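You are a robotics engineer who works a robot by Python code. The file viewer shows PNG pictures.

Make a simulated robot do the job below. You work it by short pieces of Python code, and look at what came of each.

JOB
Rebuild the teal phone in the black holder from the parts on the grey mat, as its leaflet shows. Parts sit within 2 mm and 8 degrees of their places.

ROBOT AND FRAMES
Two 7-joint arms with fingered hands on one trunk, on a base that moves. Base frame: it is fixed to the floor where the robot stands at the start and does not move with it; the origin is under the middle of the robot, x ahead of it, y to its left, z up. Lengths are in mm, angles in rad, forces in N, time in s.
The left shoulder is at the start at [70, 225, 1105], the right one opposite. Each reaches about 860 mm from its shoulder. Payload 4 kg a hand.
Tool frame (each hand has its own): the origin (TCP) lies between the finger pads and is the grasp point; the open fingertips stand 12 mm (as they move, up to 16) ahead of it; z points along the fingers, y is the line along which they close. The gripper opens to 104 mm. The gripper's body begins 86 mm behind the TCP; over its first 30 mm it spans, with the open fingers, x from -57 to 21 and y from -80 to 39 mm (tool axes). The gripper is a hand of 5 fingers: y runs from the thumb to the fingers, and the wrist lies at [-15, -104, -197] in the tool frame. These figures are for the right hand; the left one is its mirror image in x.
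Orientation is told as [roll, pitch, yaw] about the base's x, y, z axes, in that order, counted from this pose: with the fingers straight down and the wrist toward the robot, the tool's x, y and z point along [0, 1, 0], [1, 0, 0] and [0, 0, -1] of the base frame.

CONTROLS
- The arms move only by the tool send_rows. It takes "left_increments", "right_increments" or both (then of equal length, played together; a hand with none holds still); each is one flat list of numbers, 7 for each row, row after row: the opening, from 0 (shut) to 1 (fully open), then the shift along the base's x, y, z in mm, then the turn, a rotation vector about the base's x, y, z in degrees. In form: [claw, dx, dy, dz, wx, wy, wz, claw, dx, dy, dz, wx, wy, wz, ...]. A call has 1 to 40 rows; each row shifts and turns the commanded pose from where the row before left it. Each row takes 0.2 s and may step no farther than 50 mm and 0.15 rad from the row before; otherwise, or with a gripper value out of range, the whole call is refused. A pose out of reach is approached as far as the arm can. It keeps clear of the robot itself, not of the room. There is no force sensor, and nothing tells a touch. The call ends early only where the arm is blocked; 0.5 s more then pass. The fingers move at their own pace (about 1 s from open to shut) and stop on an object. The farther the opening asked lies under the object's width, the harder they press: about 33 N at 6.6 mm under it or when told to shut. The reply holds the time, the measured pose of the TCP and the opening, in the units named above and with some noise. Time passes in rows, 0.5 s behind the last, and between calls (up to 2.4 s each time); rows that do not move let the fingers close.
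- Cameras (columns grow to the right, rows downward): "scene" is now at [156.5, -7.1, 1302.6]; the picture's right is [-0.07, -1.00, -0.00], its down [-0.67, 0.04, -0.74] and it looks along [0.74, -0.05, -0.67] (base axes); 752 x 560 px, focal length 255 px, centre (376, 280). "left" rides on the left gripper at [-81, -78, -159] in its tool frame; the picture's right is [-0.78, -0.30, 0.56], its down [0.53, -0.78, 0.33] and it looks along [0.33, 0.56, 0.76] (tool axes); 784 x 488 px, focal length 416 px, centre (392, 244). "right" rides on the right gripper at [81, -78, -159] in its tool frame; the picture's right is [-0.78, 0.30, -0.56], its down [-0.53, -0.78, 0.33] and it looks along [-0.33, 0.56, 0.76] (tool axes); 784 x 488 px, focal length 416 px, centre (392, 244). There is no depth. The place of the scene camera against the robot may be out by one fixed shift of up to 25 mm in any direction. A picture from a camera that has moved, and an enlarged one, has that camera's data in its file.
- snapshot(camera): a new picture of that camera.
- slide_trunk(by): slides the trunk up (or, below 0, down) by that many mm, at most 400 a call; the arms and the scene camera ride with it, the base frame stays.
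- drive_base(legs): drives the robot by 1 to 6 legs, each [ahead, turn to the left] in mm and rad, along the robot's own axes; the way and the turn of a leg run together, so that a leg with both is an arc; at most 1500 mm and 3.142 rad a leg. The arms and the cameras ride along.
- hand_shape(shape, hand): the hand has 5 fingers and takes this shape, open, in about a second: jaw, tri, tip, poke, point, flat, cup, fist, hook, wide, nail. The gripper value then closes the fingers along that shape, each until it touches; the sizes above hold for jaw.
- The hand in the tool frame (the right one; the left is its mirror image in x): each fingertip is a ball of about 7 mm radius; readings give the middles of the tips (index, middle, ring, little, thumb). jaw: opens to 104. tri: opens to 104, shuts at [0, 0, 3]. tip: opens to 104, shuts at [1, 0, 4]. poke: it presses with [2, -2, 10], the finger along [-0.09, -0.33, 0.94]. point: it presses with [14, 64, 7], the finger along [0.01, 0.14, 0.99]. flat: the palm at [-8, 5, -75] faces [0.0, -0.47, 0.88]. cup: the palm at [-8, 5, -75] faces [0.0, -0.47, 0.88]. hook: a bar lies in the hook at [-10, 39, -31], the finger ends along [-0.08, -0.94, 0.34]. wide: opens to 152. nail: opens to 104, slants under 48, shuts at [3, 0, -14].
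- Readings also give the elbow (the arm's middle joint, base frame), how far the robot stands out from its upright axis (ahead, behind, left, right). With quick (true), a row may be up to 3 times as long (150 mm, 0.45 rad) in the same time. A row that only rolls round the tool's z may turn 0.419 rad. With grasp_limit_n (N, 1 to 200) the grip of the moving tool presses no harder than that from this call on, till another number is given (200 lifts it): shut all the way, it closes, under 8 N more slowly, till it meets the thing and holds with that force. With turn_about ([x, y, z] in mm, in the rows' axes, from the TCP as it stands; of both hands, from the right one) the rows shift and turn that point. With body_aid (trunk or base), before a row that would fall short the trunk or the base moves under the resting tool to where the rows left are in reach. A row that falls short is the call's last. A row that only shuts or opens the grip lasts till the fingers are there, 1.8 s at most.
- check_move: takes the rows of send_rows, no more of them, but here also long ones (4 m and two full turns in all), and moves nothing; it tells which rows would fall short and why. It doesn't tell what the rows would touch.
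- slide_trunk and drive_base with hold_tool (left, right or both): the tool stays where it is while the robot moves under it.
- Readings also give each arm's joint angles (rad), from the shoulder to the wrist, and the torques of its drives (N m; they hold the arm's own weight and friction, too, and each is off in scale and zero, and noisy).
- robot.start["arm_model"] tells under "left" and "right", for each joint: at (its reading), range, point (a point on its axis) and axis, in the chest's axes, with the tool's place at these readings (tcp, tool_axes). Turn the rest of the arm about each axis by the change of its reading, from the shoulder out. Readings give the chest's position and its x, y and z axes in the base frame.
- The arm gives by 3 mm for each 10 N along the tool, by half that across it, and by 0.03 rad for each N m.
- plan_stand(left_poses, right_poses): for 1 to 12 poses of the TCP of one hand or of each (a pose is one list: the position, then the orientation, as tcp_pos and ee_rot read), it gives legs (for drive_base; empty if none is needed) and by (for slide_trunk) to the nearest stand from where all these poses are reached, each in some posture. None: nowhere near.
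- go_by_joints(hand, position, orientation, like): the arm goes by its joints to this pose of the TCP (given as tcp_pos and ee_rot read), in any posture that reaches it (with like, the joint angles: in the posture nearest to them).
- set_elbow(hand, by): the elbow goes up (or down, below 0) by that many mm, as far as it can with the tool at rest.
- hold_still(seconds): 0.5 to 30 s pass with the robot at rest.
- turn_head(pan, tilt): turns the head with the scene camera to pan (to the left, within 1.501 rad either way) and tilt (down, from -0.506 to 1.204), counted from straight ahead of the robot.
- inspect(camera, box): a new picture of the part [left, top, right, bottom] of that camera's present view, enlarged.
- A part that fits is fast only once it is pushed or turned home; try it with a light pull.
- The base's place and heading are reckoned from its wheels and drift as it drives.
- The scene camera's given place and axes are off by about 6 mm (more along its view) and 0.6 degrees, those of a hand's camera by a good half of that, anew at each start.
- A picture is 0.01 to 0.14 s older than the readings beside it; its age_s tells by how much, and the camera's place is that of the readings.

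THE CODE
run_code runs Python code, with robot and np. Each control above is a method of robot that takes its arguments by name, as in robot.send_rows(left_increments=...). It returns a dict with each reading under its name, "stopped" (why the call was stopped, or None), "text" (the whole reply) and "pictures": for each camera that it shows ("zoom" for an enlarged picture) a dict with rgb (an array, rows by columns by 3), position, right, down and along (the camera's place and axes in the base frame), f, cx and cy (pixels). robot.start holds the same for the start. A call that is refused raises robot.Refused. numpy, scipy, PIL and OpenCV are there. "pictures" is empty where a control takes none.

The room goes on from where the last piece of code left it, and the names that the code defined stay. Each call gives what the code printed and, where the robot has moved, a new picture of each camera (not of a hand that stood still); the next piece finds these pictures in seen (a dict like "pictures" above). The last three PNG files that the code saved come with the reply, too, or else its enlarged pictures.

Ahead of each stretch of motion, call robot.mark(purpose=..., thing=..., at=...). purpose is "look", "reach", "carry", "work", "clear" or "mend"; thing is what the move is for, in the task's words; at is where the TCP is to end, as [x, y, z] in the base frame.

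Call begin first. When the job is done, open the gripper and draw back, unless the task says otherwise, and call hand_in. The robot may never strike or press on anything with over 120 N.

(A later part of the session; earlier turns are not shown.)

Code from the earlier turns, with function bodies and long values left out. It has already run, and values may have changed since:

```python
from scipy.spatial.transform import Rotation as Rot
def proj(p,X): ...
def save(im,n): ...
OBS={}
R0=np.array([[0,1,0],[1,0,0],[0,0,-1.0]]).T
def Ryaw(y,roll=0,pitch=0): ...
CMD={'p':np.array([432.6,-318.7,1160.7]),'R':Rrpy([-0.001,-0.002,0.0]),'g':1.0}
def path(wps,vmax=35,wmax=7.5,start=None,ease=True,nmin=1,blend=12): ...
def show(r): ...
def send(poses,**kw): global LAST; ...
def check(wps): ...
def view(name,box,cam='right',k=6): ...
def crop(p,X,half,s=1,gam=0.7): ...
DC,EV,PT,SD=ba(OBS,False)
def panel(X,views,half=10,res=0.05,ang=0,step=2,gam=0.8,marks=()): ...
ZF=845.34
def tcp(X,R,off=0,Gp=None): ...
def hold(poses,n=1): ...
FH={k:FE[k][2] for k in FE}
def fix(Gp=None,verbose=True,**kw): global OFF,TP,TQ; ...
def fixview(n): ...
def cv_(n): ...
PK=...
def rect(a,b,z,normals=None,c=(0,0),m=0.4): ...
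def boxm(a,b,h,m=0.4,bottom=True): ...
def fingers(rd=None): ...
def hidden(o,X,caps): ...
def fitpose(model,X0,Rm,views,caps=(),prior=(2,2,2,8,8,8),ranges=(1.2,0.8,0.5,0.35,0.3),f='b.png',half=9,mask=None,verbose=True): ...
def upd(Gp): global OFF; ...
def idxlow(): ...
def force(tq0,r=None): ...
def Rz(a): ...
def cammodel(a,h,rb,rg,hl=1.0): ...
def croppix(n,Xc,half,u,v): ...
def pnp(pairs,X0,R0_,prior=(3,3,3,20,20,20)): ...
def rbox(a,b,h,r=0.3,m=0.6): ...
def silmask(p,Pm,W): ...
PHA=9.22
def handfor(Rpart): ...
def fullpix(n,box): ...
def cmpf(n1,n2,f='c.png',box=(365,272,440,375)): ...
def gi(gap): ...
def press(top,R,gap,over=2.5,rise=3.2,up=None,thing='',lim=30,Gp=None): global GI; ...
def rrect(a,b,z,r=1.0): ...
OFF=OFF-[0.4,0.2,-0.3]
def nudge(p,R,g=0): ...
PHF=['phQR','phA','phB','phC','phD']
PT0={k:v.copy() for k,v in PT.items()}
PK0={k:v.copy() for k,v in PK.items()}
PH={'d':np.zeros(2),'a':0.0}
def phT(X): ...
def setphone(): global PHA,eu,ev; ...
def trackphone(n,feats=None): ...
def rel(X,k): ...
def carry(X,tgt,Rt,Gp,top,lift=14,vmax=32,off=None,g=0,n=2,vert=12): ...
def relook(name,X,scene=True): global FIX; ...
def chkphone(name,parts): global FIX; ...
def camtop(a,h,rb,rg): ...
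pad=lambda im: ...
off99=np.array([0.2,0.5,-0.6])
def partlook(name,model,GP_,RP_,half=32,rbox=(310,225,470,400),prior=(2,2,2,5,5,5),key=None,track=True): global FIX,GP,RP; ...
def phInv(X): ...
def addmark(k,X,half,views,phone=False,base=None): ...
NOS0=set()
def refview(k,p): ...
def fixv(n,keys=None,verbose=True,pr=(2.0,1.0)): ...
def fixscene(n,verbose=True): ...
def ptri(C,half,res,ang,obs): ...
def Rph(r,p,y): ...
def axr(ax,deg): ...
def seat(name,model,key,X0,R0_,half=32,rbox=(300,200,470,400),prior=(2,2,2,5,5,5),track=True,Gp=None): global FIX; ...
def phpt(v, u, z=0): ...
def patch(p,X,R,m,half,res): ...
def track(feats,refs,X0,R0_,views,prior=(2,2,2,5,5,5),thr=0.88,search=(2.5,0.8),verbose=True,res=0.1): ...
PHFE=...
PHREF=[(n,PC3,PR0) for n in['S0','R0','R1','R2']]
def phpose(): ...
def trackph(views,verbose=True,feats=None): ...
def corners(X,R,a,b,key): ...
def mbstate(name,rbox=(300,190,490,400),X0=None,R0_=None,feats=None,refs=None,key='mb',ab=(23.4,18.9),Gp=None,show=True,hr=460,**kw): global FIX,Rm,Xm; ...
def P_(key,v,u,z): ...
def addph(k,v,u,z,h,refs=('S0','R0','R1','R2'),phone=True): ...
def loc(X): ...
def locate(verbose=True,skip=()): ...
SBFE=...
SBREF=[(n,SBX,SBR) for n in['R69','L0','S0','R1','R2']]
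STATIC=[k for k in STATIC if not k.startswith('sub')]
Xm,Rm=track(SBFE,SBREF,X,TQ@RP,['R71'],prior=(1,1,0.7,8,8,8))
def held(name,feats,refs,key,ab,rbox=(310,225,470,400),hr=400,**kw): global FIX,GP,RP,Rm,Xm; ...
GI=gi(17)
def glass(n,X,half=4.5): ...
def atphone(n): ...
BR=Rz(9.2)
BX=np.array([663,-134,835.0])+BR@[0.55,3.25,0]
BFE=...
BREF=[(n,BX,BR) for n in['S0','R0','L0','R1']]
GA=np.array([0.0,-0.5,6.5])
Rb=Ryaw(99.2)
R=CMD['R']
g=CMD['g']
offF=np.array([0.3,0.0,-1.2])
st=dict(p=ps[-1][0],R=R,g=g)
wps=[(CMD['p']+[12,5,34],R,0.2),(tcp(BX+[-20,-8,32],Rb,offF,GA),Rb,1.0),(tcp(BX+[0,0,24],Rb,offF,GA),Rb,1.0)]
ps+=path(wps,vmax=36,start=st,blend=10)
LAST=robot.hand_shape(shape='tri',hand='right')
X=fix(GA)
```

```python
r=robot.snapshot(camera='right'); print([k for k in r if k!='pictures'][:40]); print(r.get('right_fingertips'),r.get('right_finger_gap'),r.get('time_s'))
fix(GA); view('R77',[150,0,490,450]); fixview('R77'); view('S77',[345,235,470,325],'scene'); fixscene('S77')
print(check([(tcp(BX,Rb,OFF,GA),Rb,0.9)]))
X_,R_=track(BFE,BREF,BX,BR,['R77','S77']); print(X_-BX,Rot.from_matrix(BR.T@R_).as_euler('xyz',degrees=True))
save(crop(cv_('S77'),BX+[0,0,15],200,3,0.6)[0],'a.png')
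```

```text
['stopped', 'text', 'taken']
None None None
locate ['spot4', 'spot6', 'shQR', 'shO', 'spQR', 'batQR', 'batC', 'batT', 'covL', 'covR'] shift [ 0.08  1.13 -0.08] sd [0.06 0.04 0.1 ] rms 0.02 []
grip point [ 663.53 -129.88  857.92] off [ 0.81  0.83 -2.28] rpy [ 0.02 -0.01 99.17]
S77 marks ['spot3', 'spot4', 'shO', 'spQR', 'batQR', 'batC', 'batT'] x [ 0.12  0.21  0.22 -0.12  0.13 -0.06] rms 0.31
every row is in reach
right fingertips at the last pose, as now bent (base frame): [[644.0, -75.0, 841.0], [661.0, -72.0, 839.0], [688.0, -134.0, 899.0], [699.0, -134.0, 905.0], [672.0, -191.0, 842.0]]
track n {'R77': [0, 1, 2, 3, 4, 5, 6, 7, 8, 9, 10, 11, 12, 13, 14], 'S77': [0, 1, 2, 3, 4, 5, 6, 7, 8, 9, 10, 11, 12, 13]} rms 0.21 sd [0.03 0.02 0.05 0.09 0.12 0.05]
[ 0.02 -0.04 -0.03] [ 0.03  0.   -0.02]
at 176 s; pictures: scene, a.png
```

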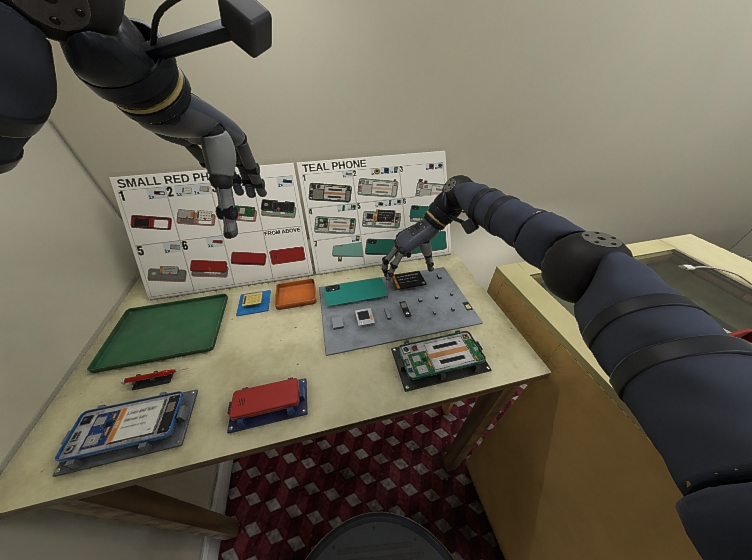

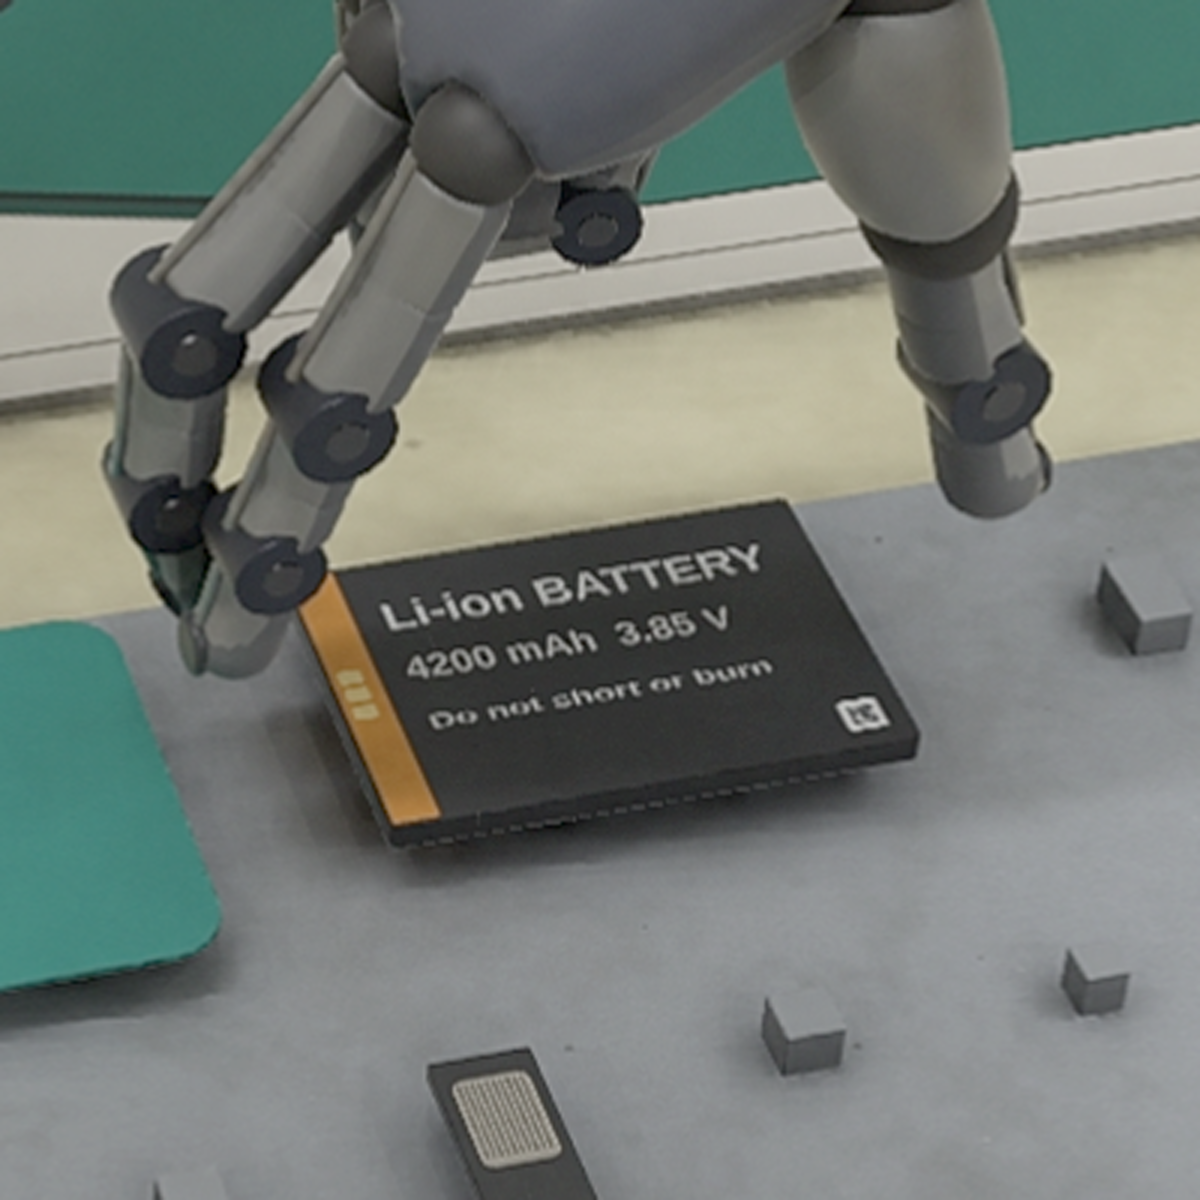

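```python
GA=np.array([0.6,-0.6,6.8]); X=upd(GA); g1=91/104
send(hold(path([(tcp(BX+[0,0,12],Rb,OFF,GA),Rb,g1),(tcp(BX+[0,0,0.3],Rb,OFF,GA),Rb,g1)],vmax=7,blend=3),1))
print(np.array(LAST['right_fingertips'])); X=fix(GA); print(X-BX)
view('S78',[345,235,470,325],'scene'); fixscene('S78'); save(crop(cv_('S78'),BX+[0,0,10],180,3,0.6)[0],'a.png')
```

```text
t 179.6 tcp [664.5, -132.3, 843.8] err [ 1.79 -1.46 -0.58] rpy [-0.06  0.06 99.24] gap 90.7 tips [ 9.2 52.2  4.2] [  0.3 -53.4   3.1] stop None
   q [1.47, 0.267, -1.569, 0.527, 2.192, -1.433, -1.548] tq [21.31, -0.32, 3.72, 0.96, 0.62, -0.21, -0.13] elbow [392.1, -290.5, 1069.8] chest [1.3, -0.0, 1103.8]
[[  9.2  52.2   4.2]
 [ -9.3  53.2   4.2]
 [-24.2  -6.8 -55.8]
 [-36.   -8.  -62.8]
 [  0.3 -53.4   3.1]]
locate ['spot4', 'spot6', 'shO', 'spQR', 'batQR', 'batC', 'batT', 'covL', 'covR'] shift [0.35 0.34 0.93] sd [0.05 0.05 0.1 ] rms 0.02 []
grip point [ 663.48 -130.37  836.1 ] off [ 1.26  1.16 -1.48] rpy [ 0.05 -0.04 99.19]
[0.46 0.33 1.1 ]
S78 marks ['spot4', 'shO', 'spQR', 'batQR', 'batT'] x [ 0.04  0.11  0.09 -0.13  0.12 -0.03] rms 0.3
at 180 s; pictures: scene, right, a.png
```

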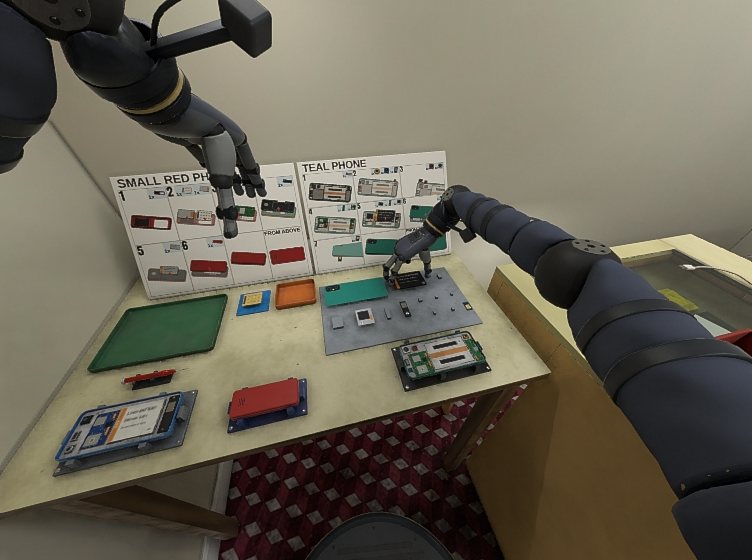

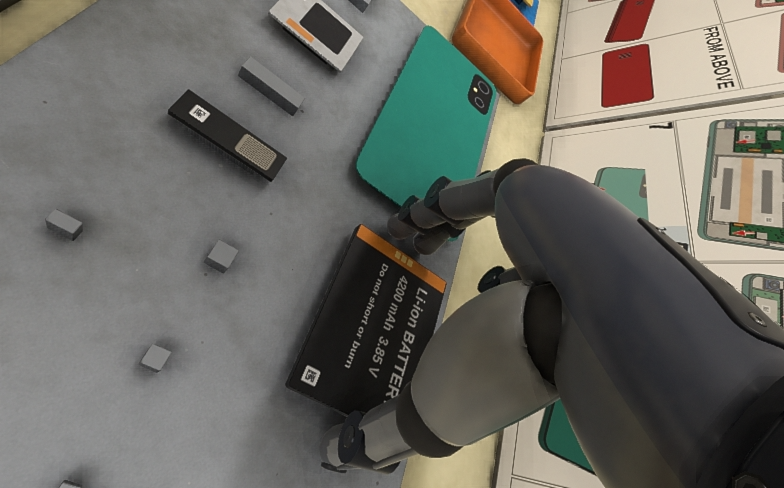

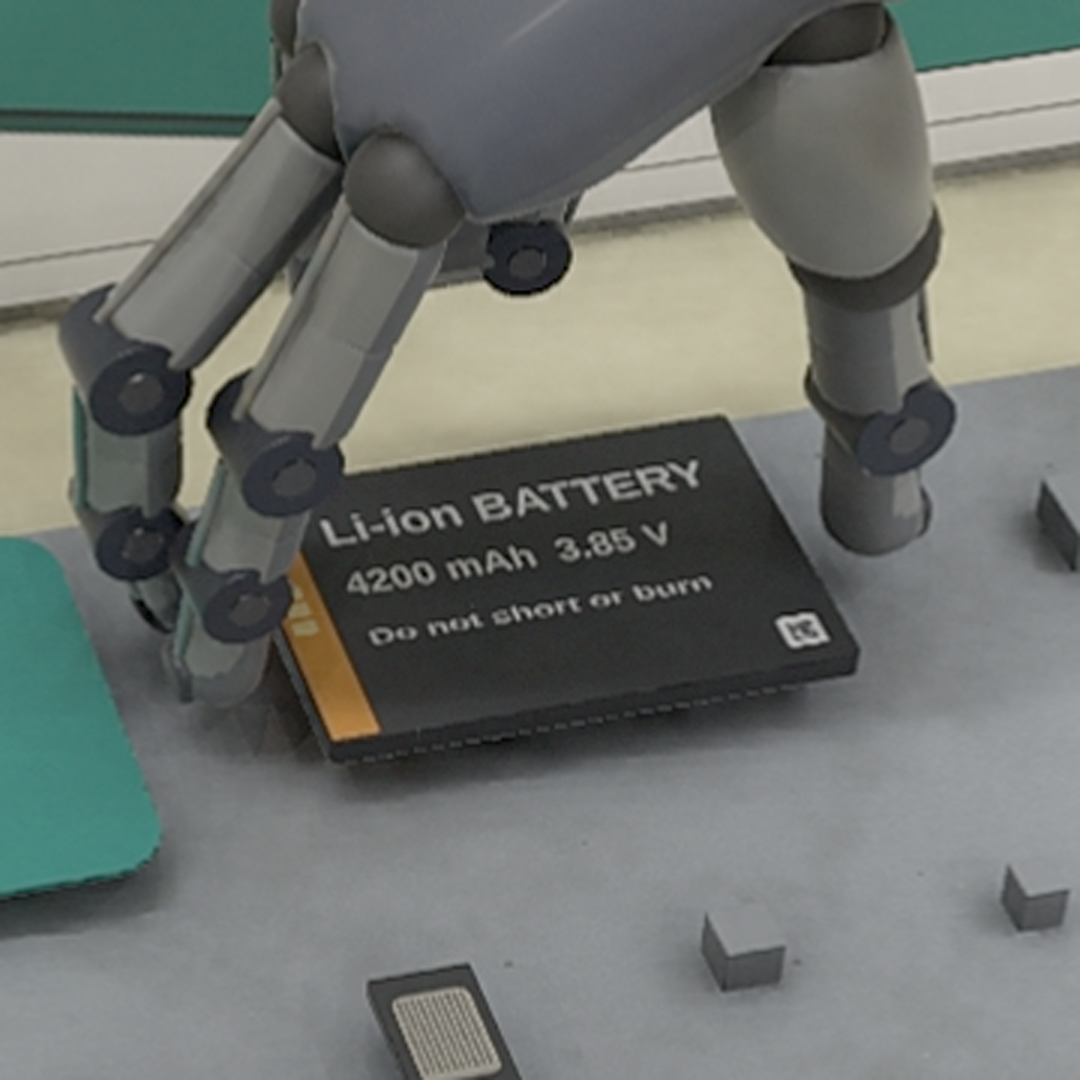

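```python
STATIC=[k for k in STATIC if not k.startswith('bat')]; FIX=STATIC+PHF
R=CMD['R']; p=CMD['p']
send([(p,R,0)]*2,grasp_limit_n=12); print(np.array(LAST['right_fingertips']))
X=fix(GA); view('R79',[270,210,460,430]); fixview('R79'); view('S79',[345,235,470,325],'scene'); fixscene('S79')
Xm,Rm=track(BFE,BREF+[('R77',BX,BR)],BX,BR,['R79','S79']); print(Xm-BX,Rot.from_matrix(BR.T@Rm).as_euler('xyz',degrees=True),'in tool',TQ.T@(Xm-TP))
BREF+=[('R77',BX,BR)]
if LAST['right_finger_gap']>76:
    GP=TQ.T@(Xm-TP); RP=TQ.T@Rm
    robot.mark(purpose="carry", thing="battery", at=[float(x) for x in tcp(PK['bat']+[0,0,4],Ryaw(99.7),off99,GP)])
    send(path([(p+[0,0,14],R,0)],vmax=7)); print(np.array(LAST['right_fingertips']))
    X=fix(GP); view('R80',[270,210,460,430]); fixview('R80'); view('S80',[345,235,470,325],'scene'); fixscene('S80')
    Xm,Rm=track(BFE,BREF,X,TQ@RP,['R80','S80']); print(Xm-BX,Rot.from_matrix(BR.T@Rm).as_euler('xyz',degrees=True),'in tool',TQ.T@(Xm-TP))
save(crop(cv_('S80'),BX+[0,0,20],180,3,0.6)[0],'a.png')
```

```text
t 180.9 tcp [662.8, -132.5, 844.1] err [ 0.09 -1.66 -0.28] rpy [-0.06  0.06 99.06] gap 76.1 tips [ 8.9 45.5  4.8] [  0.2 -44.9   2.3] stop None
   q [1.471, 0.267, -1.569, 0.529, 2.192, -1.433, -1.546] tq [20.51, -0.17, 3.08, 1.09, 0.46, -0.19, -0.11] elbow [391.4, -295.2, 1071.9] chest [1.0, -0.0, 1103.9]
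[[  8.9  45.5   4.8]
 [ -8.3  44.5   3.8]
 [-25.3  -7.1 -59.1]
 [-36.6  -8.1 -64.4]
 [  0.2 -44.9   2.3]]
locate ['spot4', 'spot6', 'shO', 'spQR', 'covL', 'covR'] shift [-0.39  0.25  0.6 ] sd [0.08 0.06 0.21] rms 0.02 []
grip point [ 663.47 -130.72  837.53] off [ 1.26  0.81 -0.05] rpy [ 0.03 -0.04 99.16]
S79 marks ['spot4', 'shO', 'spQR'] x [-0.04 -0.15 -0.09 -0.04  0.07  0.16] rms 0.16
track n {'R79': [0, 1, 2, 3, 4, 5, 7, 8, 9, 10, 11, 12, 13, 14], 'S79': [1, 2, 3, 4, 5, 6, 7, 8, 9, 10, 11, 12, 13]} rms 0.3 sd [0.03 0.03 0.05 0.09 0.12 0.05]
[ 0.05  0.07 -0.21] [ 0.02 -0.03  0.03] in tool [ 0.97 -0.45  9.55]
t 182.0 tcp [663.2, -130.7, 857.6] err [ 0.49  0.14 -0.78] rpy [ 0.   -0.06 99.12] gap 50.4 tips [ 9.1 33.1  3.7] [ -0.2 -30.4   3.5] stop None
   q [1.489, 0.274, -1.56, 0.548, 2.187, -1.445, -1.524] tq [22.05, 0.18, 4.19, 1.15, 0.52, -0.24, -0.09] elbow [392.1, -297.7, 1077.7] chest [1.4, 0.1, 1103.8]
[[  9.1  33.1   3.7]
 [ -8.7  33.4   3.6]
 [-25.8  -7.2 -54.5]
 [-35.8  -7.7 -61.8]
 [ -0.2 -30.4   3.5]]
locate ['spot4', 'spot6', 'shQR', 'shO', 'spQR', 'covL', 'covR'] shift [ 1.2   1.39 -0.21] sd [0.07 0.06 0.19] rms 0.02 []
grip point [ 663.1  -129.6   847.74] off [ 1.27  1.85 -1.09] rpy [ 0.05 -0.01 99.18]
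S80 marks ['spot4', 'shO', 'spQR'] x [-0.05 -0.05 -0.1   0.    0.09  0.15] rms 0.2
track n {'R80': [], 'S80': []} rms None sd [2. 2. 2. 5. 5. 5.]
[ 0.07  1.11 12.74] [-0.   -0.01  0.05] in tool [ 0.97 -0.45  9.55]
at 184 s; pictures: scene, right, a.png
```

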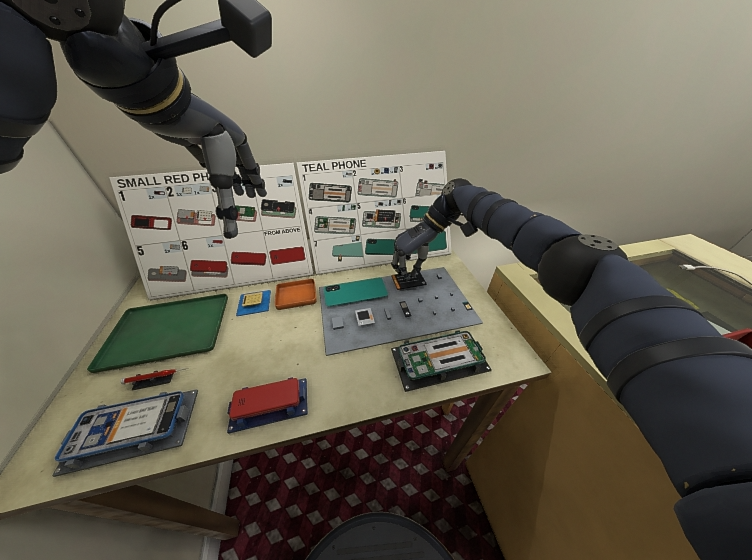

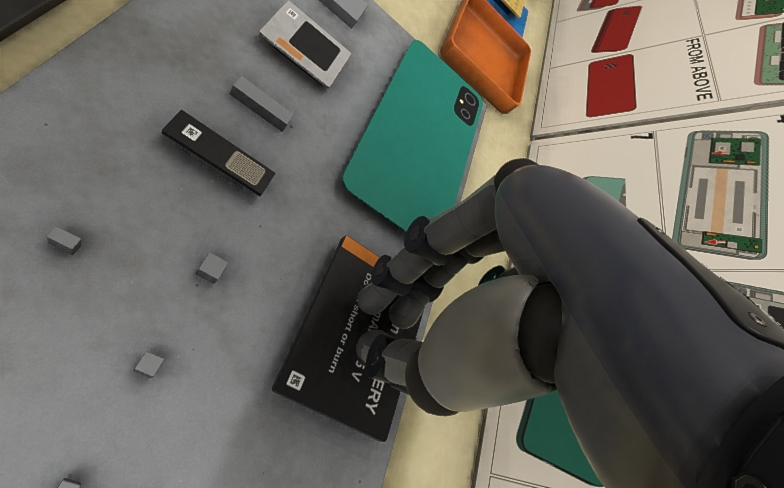

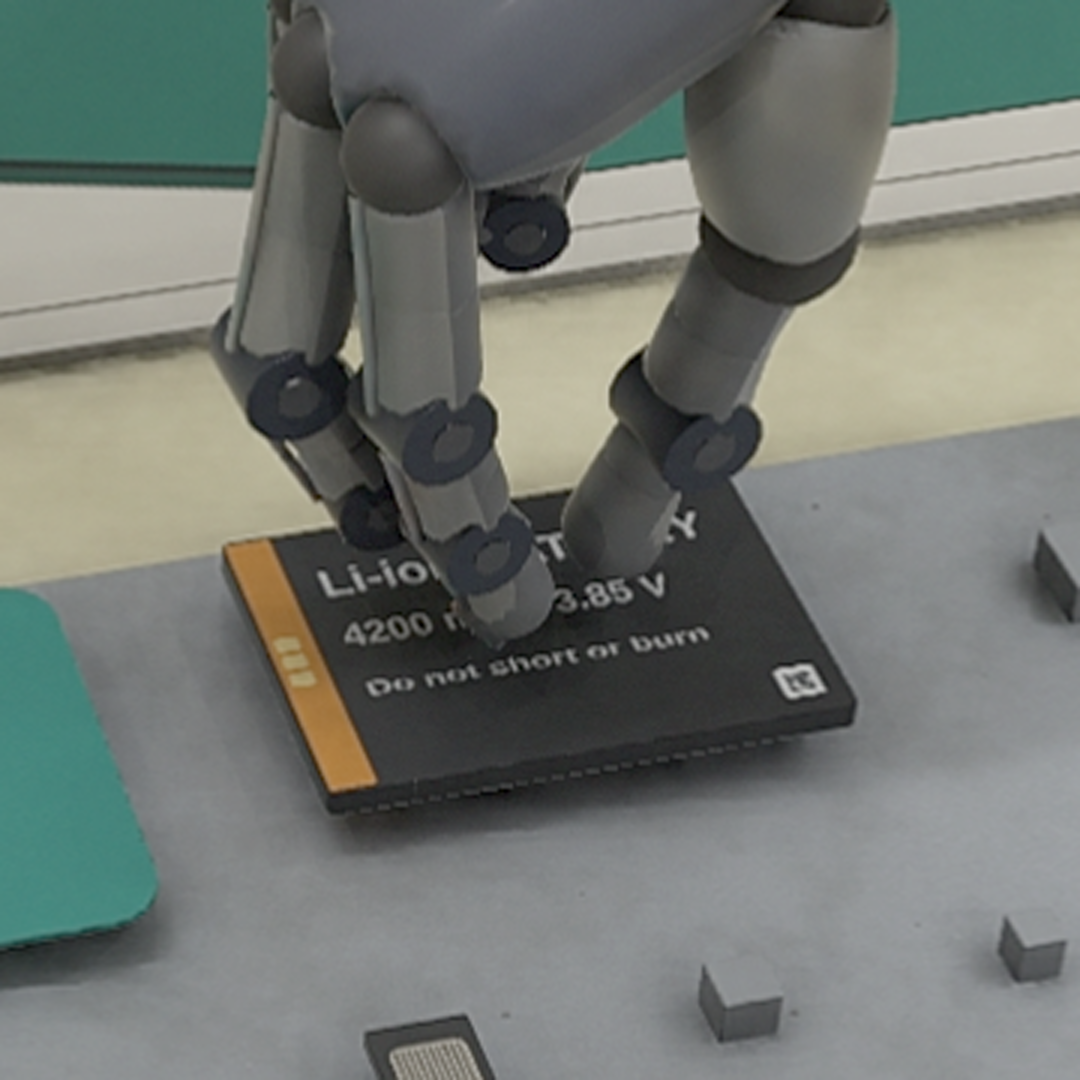

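```python
Xm,Rm=track(BFE,BREF,BX,BR,['R80','S80']); print(Xm-BX,Rot.from_matrix(BR.T@Rm).as_euler('xyz',degrees=True))
BX2=np.r_[Xm[:2],835.0]; GA=np.array([0.6,-0.5,4.8]); g1=91/104; offB=np.array([1.25,1.1,-1.4])
robot.mark(purpose="mend", thing="battery: grip it lower", at=[float(x) for x in tcp(BX2,Rb,offB,GA)])
p=CMD['p']
ps=[(p,Rb,g1),(p+[0,0,-1],Rb,g1)]; st=dict(p=ps[-1][0],R=Rb,g=g1)
ps+=path([(tcp(BX2,Rb,offB,GA),Rb,g1)],vmax=6,start=st)
send(hold(ps,1)); print(np.array(LAST['right_fingertips'])); X=fix(GA); print(X-BX2)
view('S81',[345,235,470,325],'scene'); fixscene('S81'); save(crop(cv_('S81'),BX+[0,0,10],180,3,0.6)[0],'a.png')
```

```text
track n {'R80': [1, 6, 8, 10, 11, 12, 13], 'S80': [0, 1, 2, 7, 9, 10, 11, 12, 13, 14]} rms 0.3 sd [0.04 0.04 0.06 0.13 0.17 0.07]
[ 0.18  0.01 -0.24] [0.01 0.07 0.03]
t 185.9 tcp [662.8, -131.5, 839.4] err [ 0.34 -0.29 -1.8 ] rpy [ 0.   -0.06 99.12] gap 91.8 tips [ 9.  52.7  4. ] [ -0.3 -54.8   2.5] stop None
   q [1.459, 0.269, -1.552, 0.531, 2.175, -1.431, -1.548] tq [21.65, 0.1, 3.63, 1.5, 0.63, -0.12, -0.1] elbow [392.3, -291.9, 1068.6] chest [1.4, 0.1, 1103.8]
[[  9.   52.7   4. ]
 [ -9.1  52.6   3.8]
 [-25.8  -7.2 -54.5]
 [-35.8  -7.7 -61.8]
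 [ -0.3 -54.8   2.5]]
locate ['spot4', 'spot6', 'shO', 'spQR', 'covL', 'covR'] shift [ 0.42  0.62 -0.51] sd [0.07 0.06 0.22] rms 0.02 []
grip point [ 662.97 -130.81  834.62] off [ 1.02  0.99 -1.78] rpy [ 0.01 -0.01 99.19]
[-0.23 -0.11 -0.38]
S81 marks ['spot4', 'shO', 'spQR'] x [ 0.01 -0.12 -0.08 -0.05  0.05  0.15] rms 0.19
at 186 s; pictures: scene, right, a.png
```

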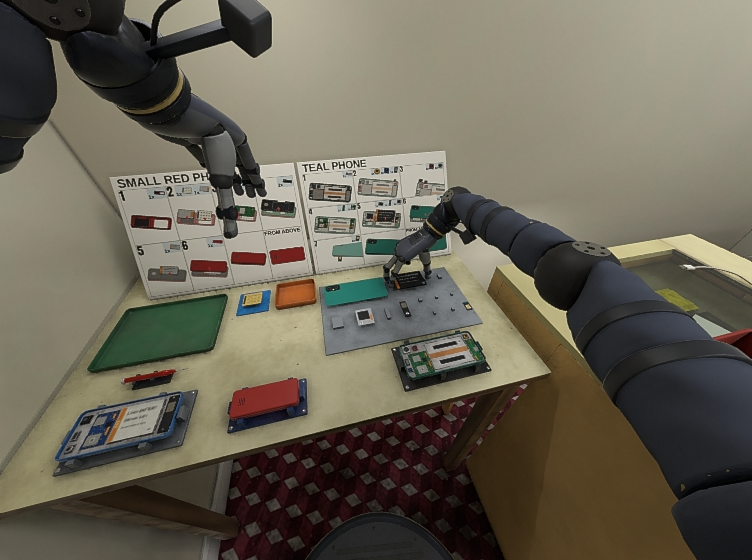

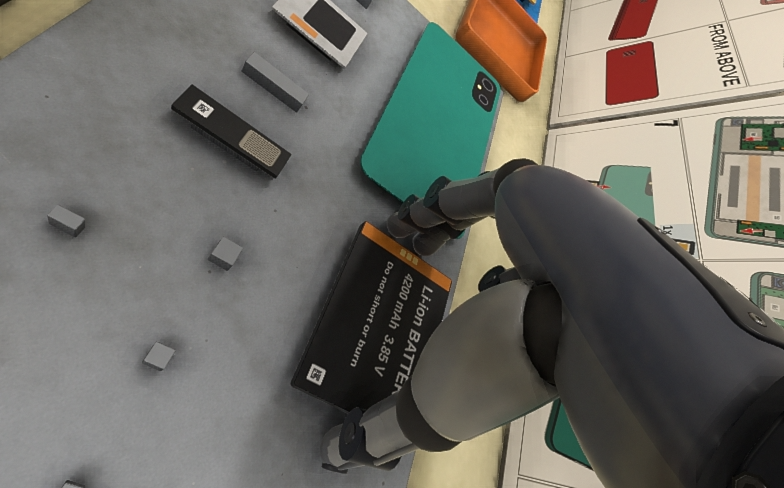

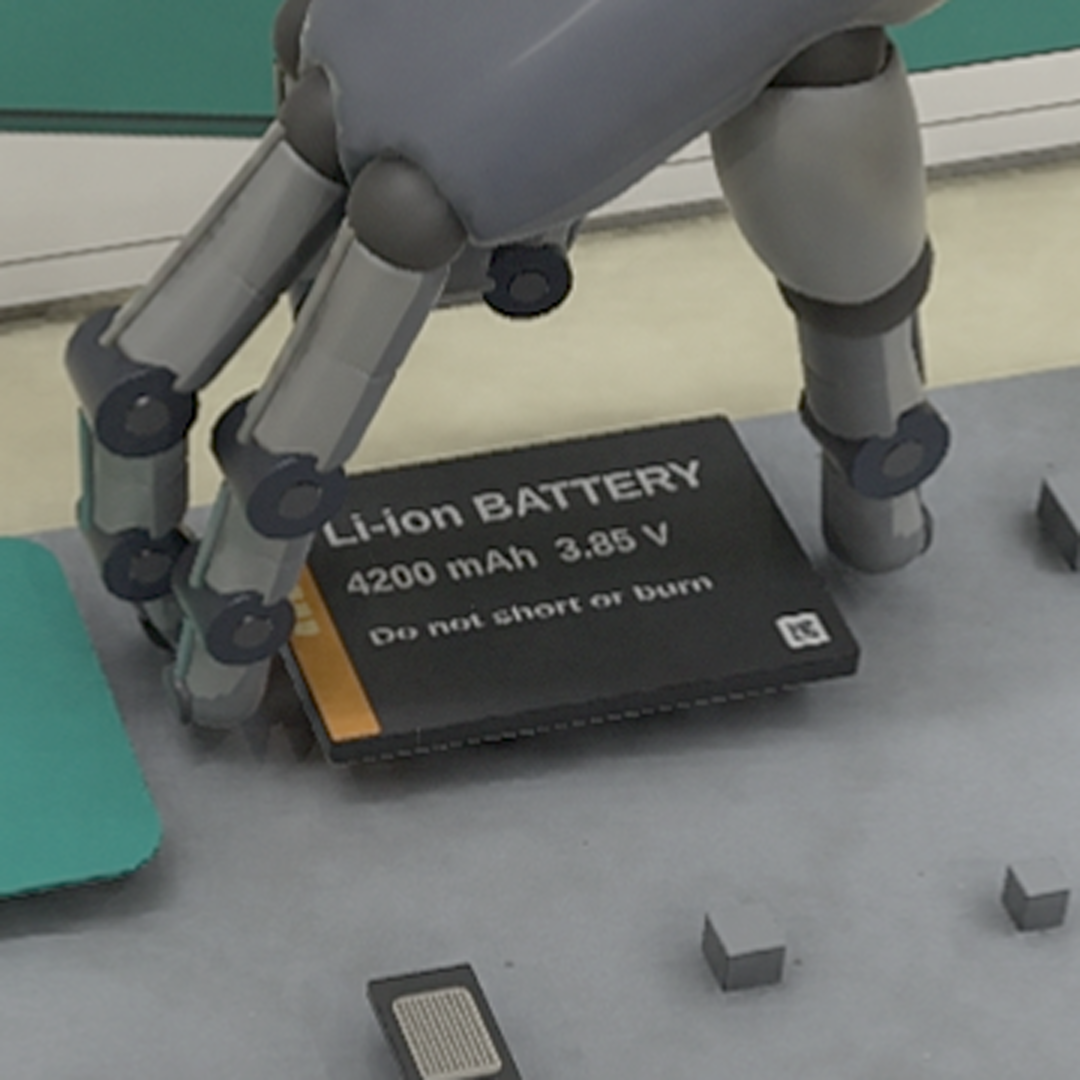

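```python
R=CMD['R']; p=CMD['p']
send([(p,R,0)]*2,grasp_limit_n=8); print(np.array(LAST['right_fingertips']))
X=fix(GA); view('R82',[270,210,460,430]); fixview('R82'); view('S82',[345,235,470,325],'scene'); fixscene('S82')
Xm,Rm=track(BFE,BREF,BX,BR,['R82','S82']); print(Xm-BX,Rot.from_matrix(BR.T@Rm).as_euler('xyz',degrees=True),'in tool',TQ.T@(Xm-TP))
save(crop(cv_('S82'),BX+[0,0,10],180,3,0.6)[0],'a.png')
```

```text
t 187.2 tcp [662.8, -131.7, 839.6] err [ 0.34 -0.49 -1.6 ] rpy [ 0.06 -0.06 99.01] gap 80.1 tips [ 7.8 46.1  5.5] [  0.1 -47.2   3.6] stop None
   q [1.459, 0.269, -1.553, 0.531, 2.176, -1.431, -1.548] tq [21.89, 0.01, 3.81, 1.31, 0.64, -0.17, -0.16] elbow [392.0, -292.1, 1067.6] chest [1.3, -0.0, 1103.8]
[[  7.8  46.1   5.5]
 [ -9.8  46.    4. ]
 [-23.4  -6.8 -57.7]
 [-36.4  -8.3 -65.1]
 [  0.1 -47.2   3.6]]
locate ['spot4', 'spot6', 'shO', 'spQR', 'covL', 'covR'] shift [ 0.43  0.64 -0.56] sd [0.07 0.06 0.22] rms 0.02 []
grip point [ 662.87 -130.98  834.78] off [ 0.92  0.82 -1.62] rpy [ 0.02 -0.03 99.17]
S82 marks ['spot4', 'shO', 'spQR'] x [ 0.01 -0.06 -0.13  0.02  0.06  0.16] rms 0.22
track n {'R82': [0, 1, 2, 3, 4, 5, 7, 8, 9, 10, 11, 12, 13, 14], 'S82': [1, 2, 3, 4, 5, 6, 7, 8, 9, 10, 11, 12, 13]} rms 0.21 sd [0.03 0.03 0.05 0.08 0.11 0.05]
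[ 0.08 -0.57 -0.09] [-0.02 -0.08 -0.32] in tool [ 0.42 -0.83  4.67]
at 187 s; pictures: scene, right, a.png
```

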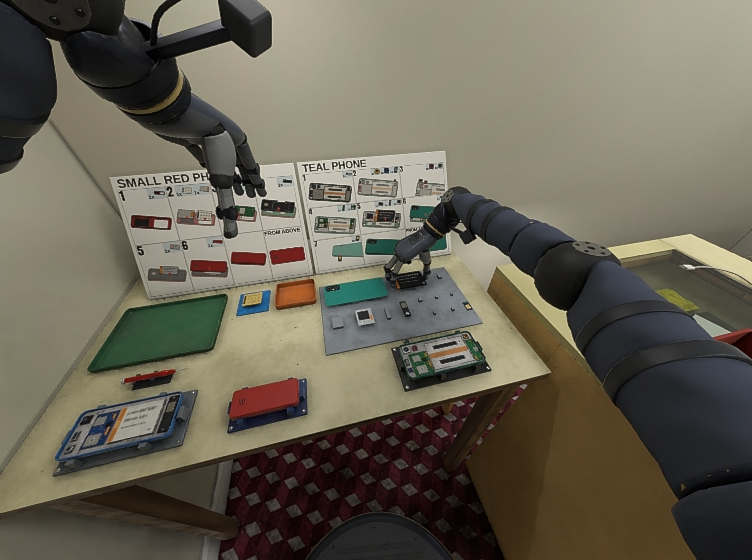

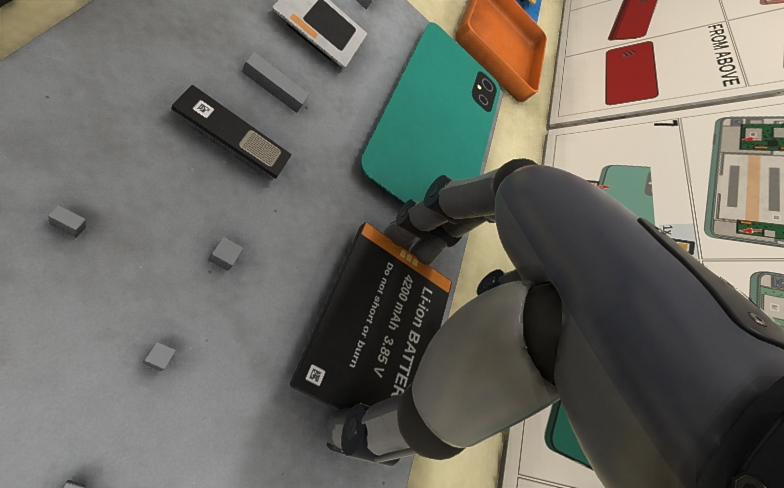

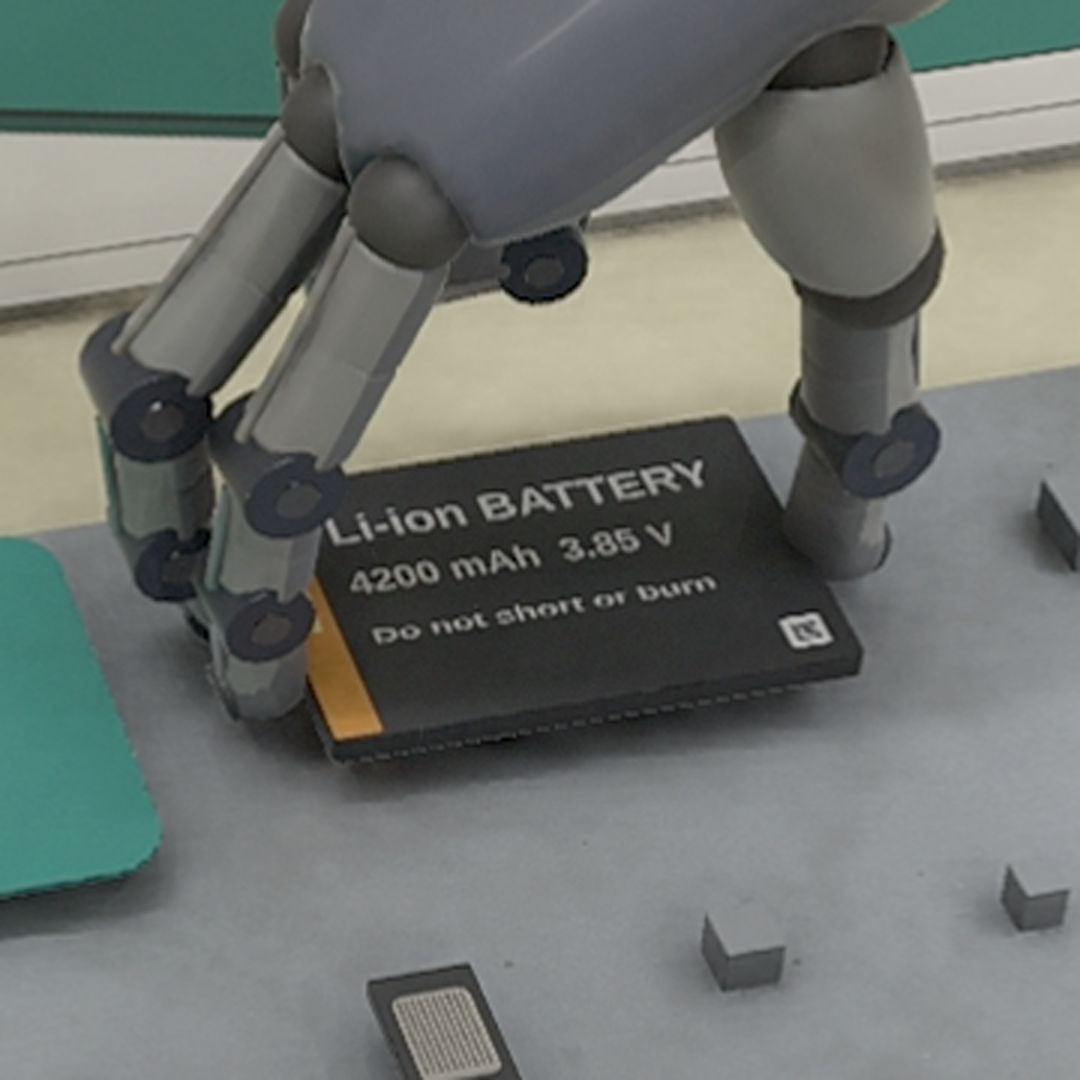

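```python
GP=TQ.T@(Xm-TP); RP=TQ.T@Rm
robot.mark(purpose="carry", thing="battery", at=[float(x) for x in tcp(PK['bat']+[0,0,7],Ryaw(99.7),off99,GP)])
send(path([(CMD['p']+[0,0,14],R,0)],vmax=7)); print(np.array(LAST['right_fingertips']))
X=fix(GP); view('R83',[270,210,460,430]); fixview('R83'); view('S83',[345,235,470,325],'scene'); fixscene('S83')
Xm,Rm=track(BFE,BREF,X,TQ@RP,['R83','S83']); print(Xm-BX,Rot.from_matrix(BR.T@Rm).as_euler('xyz',degrees=True),'in tool',TQ.T@(Xm-TP))
save(crop(cv_('S83'),BX+[0,0,20],180,3,0.6)[0],'a.png')
```

```text
t 188.3 tcp [661.4, -131.9, 853.5] err [-1.06 -0.69 -1.7 ] rpy [ 0.06 -0.06 99.01] gap 79.4 tips [ 9.5 46.   4.3] [  0.1 -47.2   3.6] stop None
   q [1.491, 0.279, -1.595, 0.55, 2.218, -1.431, -1.536] tq [21.46, -0.38, 3.92, 0.46, 0.65, -0.23, -0.14] elbow [393.2, -295.3, 1080.2] chest [0.1, -1.1, 1106.0]
[[  9.5  46.    4.3]
 [ -9.1  44.9   4. ]
 [-25.1  -6.1 -65.1]
 [-37.1  -5.6 -69.8]
 [  0.1 -47.2   3.6]]
locate ['spot4', 'spot6', 'shO', 'spQR', 'covL', 'covR'] shift [-1.1   0.64  0.21] sd [0.08 0.06 0.22] rms 0.02 []
grip point [ 663.2  -131.29  848.94] off [ 1.02  0.81 -1.6 ] rpy [ 0.01  0.02 99.15]
S83 marks ['spot4', 'shO', 'spQR'] x [-0.07 -0.09 -0.08 -0.01  0.07  0.16] rms 0.16
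track n {'R83': [0, 1, 2, 3, 4, 5, 7, 8, 9, 10, 11, 12, 13, 14], 'S83': [1, 2, 3, 4, 5, 6, 7, 8, 9, 10, 11, 12, 13]} rms 0.35 sd [0.03 0.03 0.05 0.08 0.12 0.05]
[ 0.18 -0.76 13.81] [ 0.12  0.88 -0.31] in tool [ 0.45 -1.01  4.8 ]
at 188 s; pictures: scene, right, a.png
```

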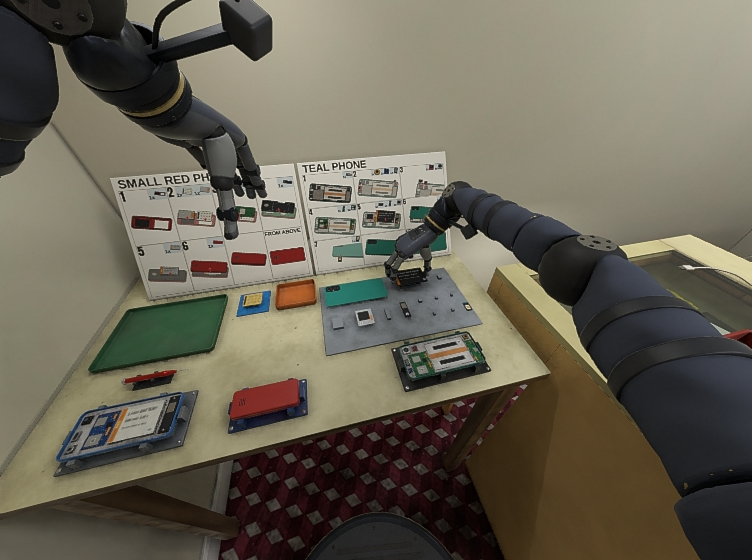

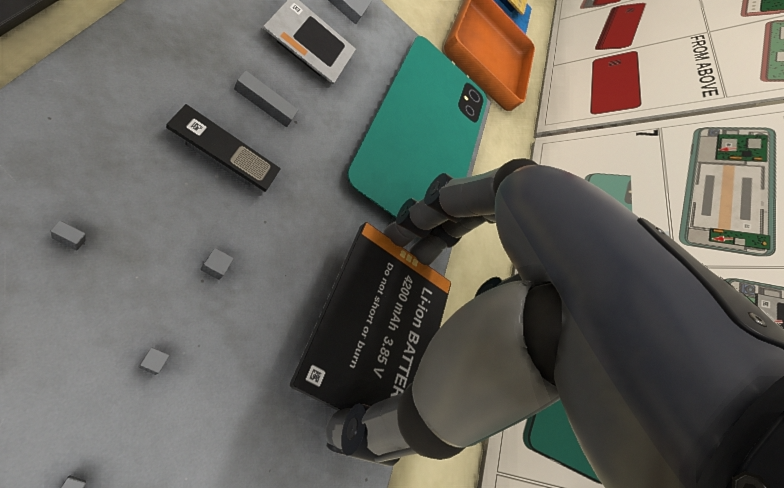

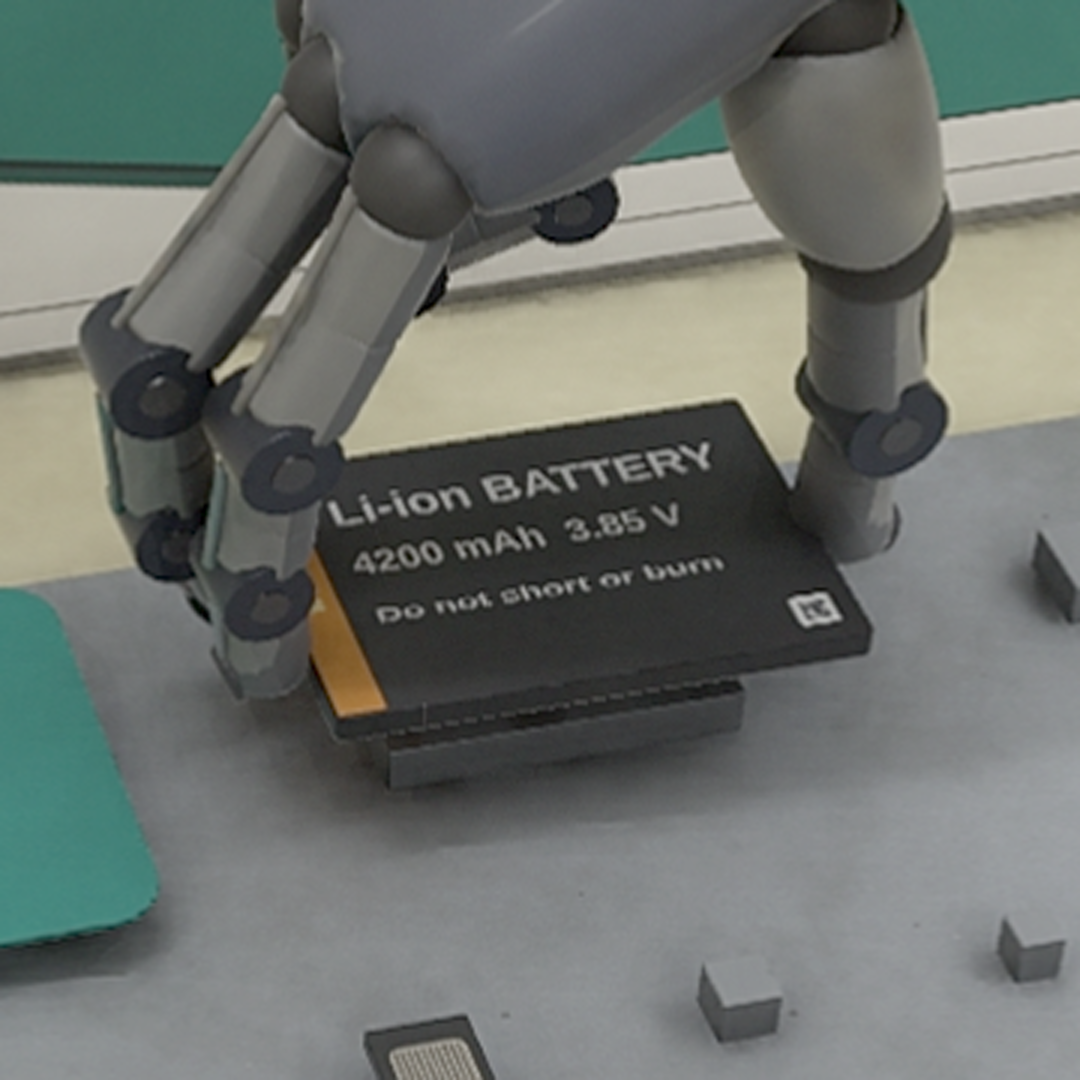

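```python
# phone's pose in the stored views
keep=dict(PH); PHV={}
for n in['S51','S69','S75b','S68']:
    trackph([n],False); PHV[n]=phpose()
PHV.update(R51=PHV['S51'],R75b=PHV['S75b'],R68=PHV['S68'])
def addph2(k,m,h,refs):
    m=np.array(m,float); OBS[k]={}
    for n in refs:
        X,R=PHV[n]; OBS[k][n]=proj(cv_(n),X+R@m)[0]
    OBS[k]['S0']=proj(cv_('S0'),phpt(*m))[0]; NOS0.add(k); FH[k]=h; PT0[k]=phpt(*m); PT[k]=phT(PT0[k])
    if k not in PHF: PHF.append(k)
LK={k:loc(PK0[k]) for k in PK0}
addph2('pSil',LK['silver']+[0.2,0,4.5],3.6,['R51','R75b','S69']); addph2('pRed',LK['red']+[0.13,0,4.3],2.8,['R51','R75b','S69'])
addph2('pBlu',LK['blue']+[0,0.1,4.2],2.4,['R51','R68','R75b','S69']); addph2('pEar',LK['ear']+[3.5,0,2.8],2.8,['R51','R68','R75b','S69'])
addph2('pMbQ',LK['mb']+[-13.3,3,2.4],3.2,['R68','R75b','S69'])
PHFE+=[(tuple(LK['silver']+[0,0,4.2]),5),(tuple(LK['red']+[0,0,4.0]),4),(tuple(LK['blue']+[0,0,4.0]),3.5),(tuple(LK['ear']+[0,0,2.8]),5),(tuple(LK['motor']+[0,0,3]),4.5),(tuple(LK['mb']+[-13.3,3,2.4]),3.2)]
PHREF+=[('S69',*PHV['S69'])]
for k in['phQR','phA','phB','phC','phD','phE','phRb']: PHF.remove(k)
FIX=STATIC+PHF; PH.update(keep); setphone()
GP=TQ.T@(Xm-TP); RP=TQ.T@Rm; X=upd(GP); Rt=handfor(Rz(PHA)); print(np.degrees(Rot.from_matrix(Rt@R0.T).as_euler('xyz')))
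carry(X,P_('bat',0,0,14),Rt,GP,top=870,lift=5,vmax=28,off=np.array([0.6,0.2,-1.4]),vert=3)
print(np.array(LAST['right_fingertips']))
held('84',BFE,BREF,'bat',(28.85,40.95),rbox=(250,190,460,440),hr=520)
```

```text
phone [-0.11  0.3 ] 0.55
phone [0.02 0.18] 0.5
phone [0.   0.26] 0.56
phone [-0.12  0.24] 0.6
[ -0.88   0.13 100.04]
t 191.8 tcp [429.1, -170.5, 863.8] err [ 0.18  0.55 -1.74] rpy [-0.8  -0.11 99.92] gap 79.4 tips [ 9.5 46.   4.3] [  0.1 -47.2   3.6] stop None
   q [1.539, 1.045, -1.676, 1.941, 2.046, -1.049, -1.028] tq [13.43, -0.66, 6.6, 1.0, 0.55, 0.2, -0.14] elbow [250.0, -501.0, 1099.3] chest [-0.4, 0.3, 1107.3]
[[  9.5  46.    4.3]
 [ -9.1  44.9   4. ]
 [-25.2  -5.3 -66. ]
 [-37.1  -5.4 -70.4]
 [  0.1 -47.2   3.6]]
phone [-0.06  0.2 ] 0.53
locate ['spotA', 'spotB', 'spotC', 'spotD', 'scrNL', 'phNL', 'pBlu', 'pMbQ'] shift [ 0.9   1.47 -0.08] sd [0.08 0.32 0.41] rms 0.08 [('phNL', [0.08, 0.28])]
grip point [ 429.85 -170.68  859.02] off [ 1.12  1.45 -1.72] rpy [ -0.84  -0.09 100.08]
track n {'R84': [0, 1, 2, 3, 4, 5, 7, 8, 9, 10, 11, 12, 13, 14], 'S84': [1, 4, 5, 6, 8, 9, 10, 11, 12, 13, 14]} rms 0.5 sd [0.03 0.02 0.05 0.09 0.12 0.04]
in tool [ 0.49 -1.22  4.47] rel [ 0.7   0.84 14.01] rpy [0.05 0.21 0.03]
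NL NR FR FL
 [[-28.18  41.77  14.15]
 [-28.13 -40.13  14.08]
 [ 29.57 -40.09  13.87]
 [ 29.52  41.81  13.94]]
at 192 s; pictures: scene, right
```

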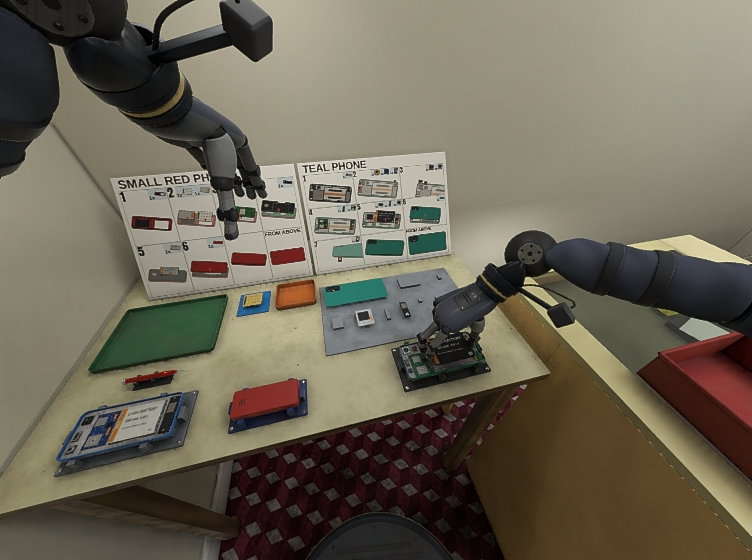

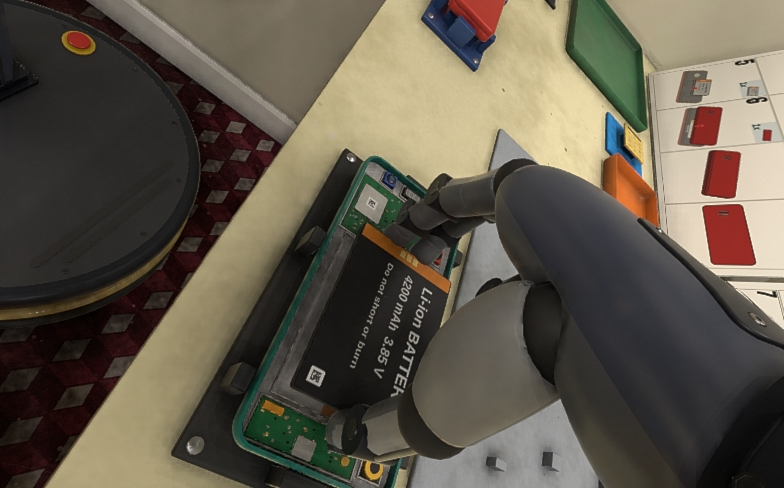

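```python
X=upd(GP); Rt=CMD['R']; tg=P_('bat',0,0,7.7)
send(hold(path([(tcp(tg+[0,0,3],Rt,OFF,GP),Rt,0),(tcp(tg,Rt,OFF,GP),Rt,0)],vmax=3,blend=1),1),grasp_limit_n=5)
print(np.array(LAST['right_fingertips'])); held('85',BFE,BREF,'bat',(28.85,40.95),rbox=(250,190,460,440),hr=520)
save(crop(cv_('S85'),PK['bat'],260,3,0.65)[0],'c.png')
```

```text
t 193.0 tcp [428.2, -172.4, 857.6] err [-0.18 -0.4  -1.63] rpy [ -0.8   -0.11 100.04] gap 77.1 tips [ 9.5 46.   4.3] [ -0.2 -48.4   2.8] stop None
   q [1.527, 1.047, -1.677, 1.939, 2.039, -1.04, -1.037] tq [12.72, -0.07, 6.69, 1.2, 0.41, 0.24, -0.17] elbow [251.6, -500.6, 1096.4] chest [-0.5, 0.3, 1107.3]
[[  9.5  46.    4.3]
 [ -9.1  44.9   4. ]
 [-24.9  -4.9 -65.6]
 [-37.5  -5.3 -70. ]
 [ -0.2 -48.4   2.8]]
phone [-0.09  0.2 ] 0.52
locate ['scrNL', 'phNL', 'pBlu', 'pMbQ'] shift [-0.06  1.25  1.41] sd [0.22 0.68 0.72] rms 0.08 []
grip point [ 429.28 -171.01  852.58] off [ 1.1   2.27 -2.17] rpy [ -0.87  -0.24 100.05]
track n {'R85': [0, 1, 2, 3, 4, 5, 7, 8, 9, 10, 11, 12, 13, 14], 'S85': [1, 4, 5, 6, 8, 9, 10, 11, 12, 13, 14]} rms 1.14 sd [0.04 0.03 0.06 0.11 0.15 0.06]
in tool [ 0.7  -1.75  3.46] rel [-0.09  0.28  8.25] rpy [-0.44  1.43  0.36]
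NL NR FR FL
 [[-29.19  41.05   8.65]
 [-28.67 -40.85   9.28]
 [ 29.01 -40.49   7.84]
 [ 28.49  41.41   7.21]]
at 193 s; pictures: scene, right, c.png
```

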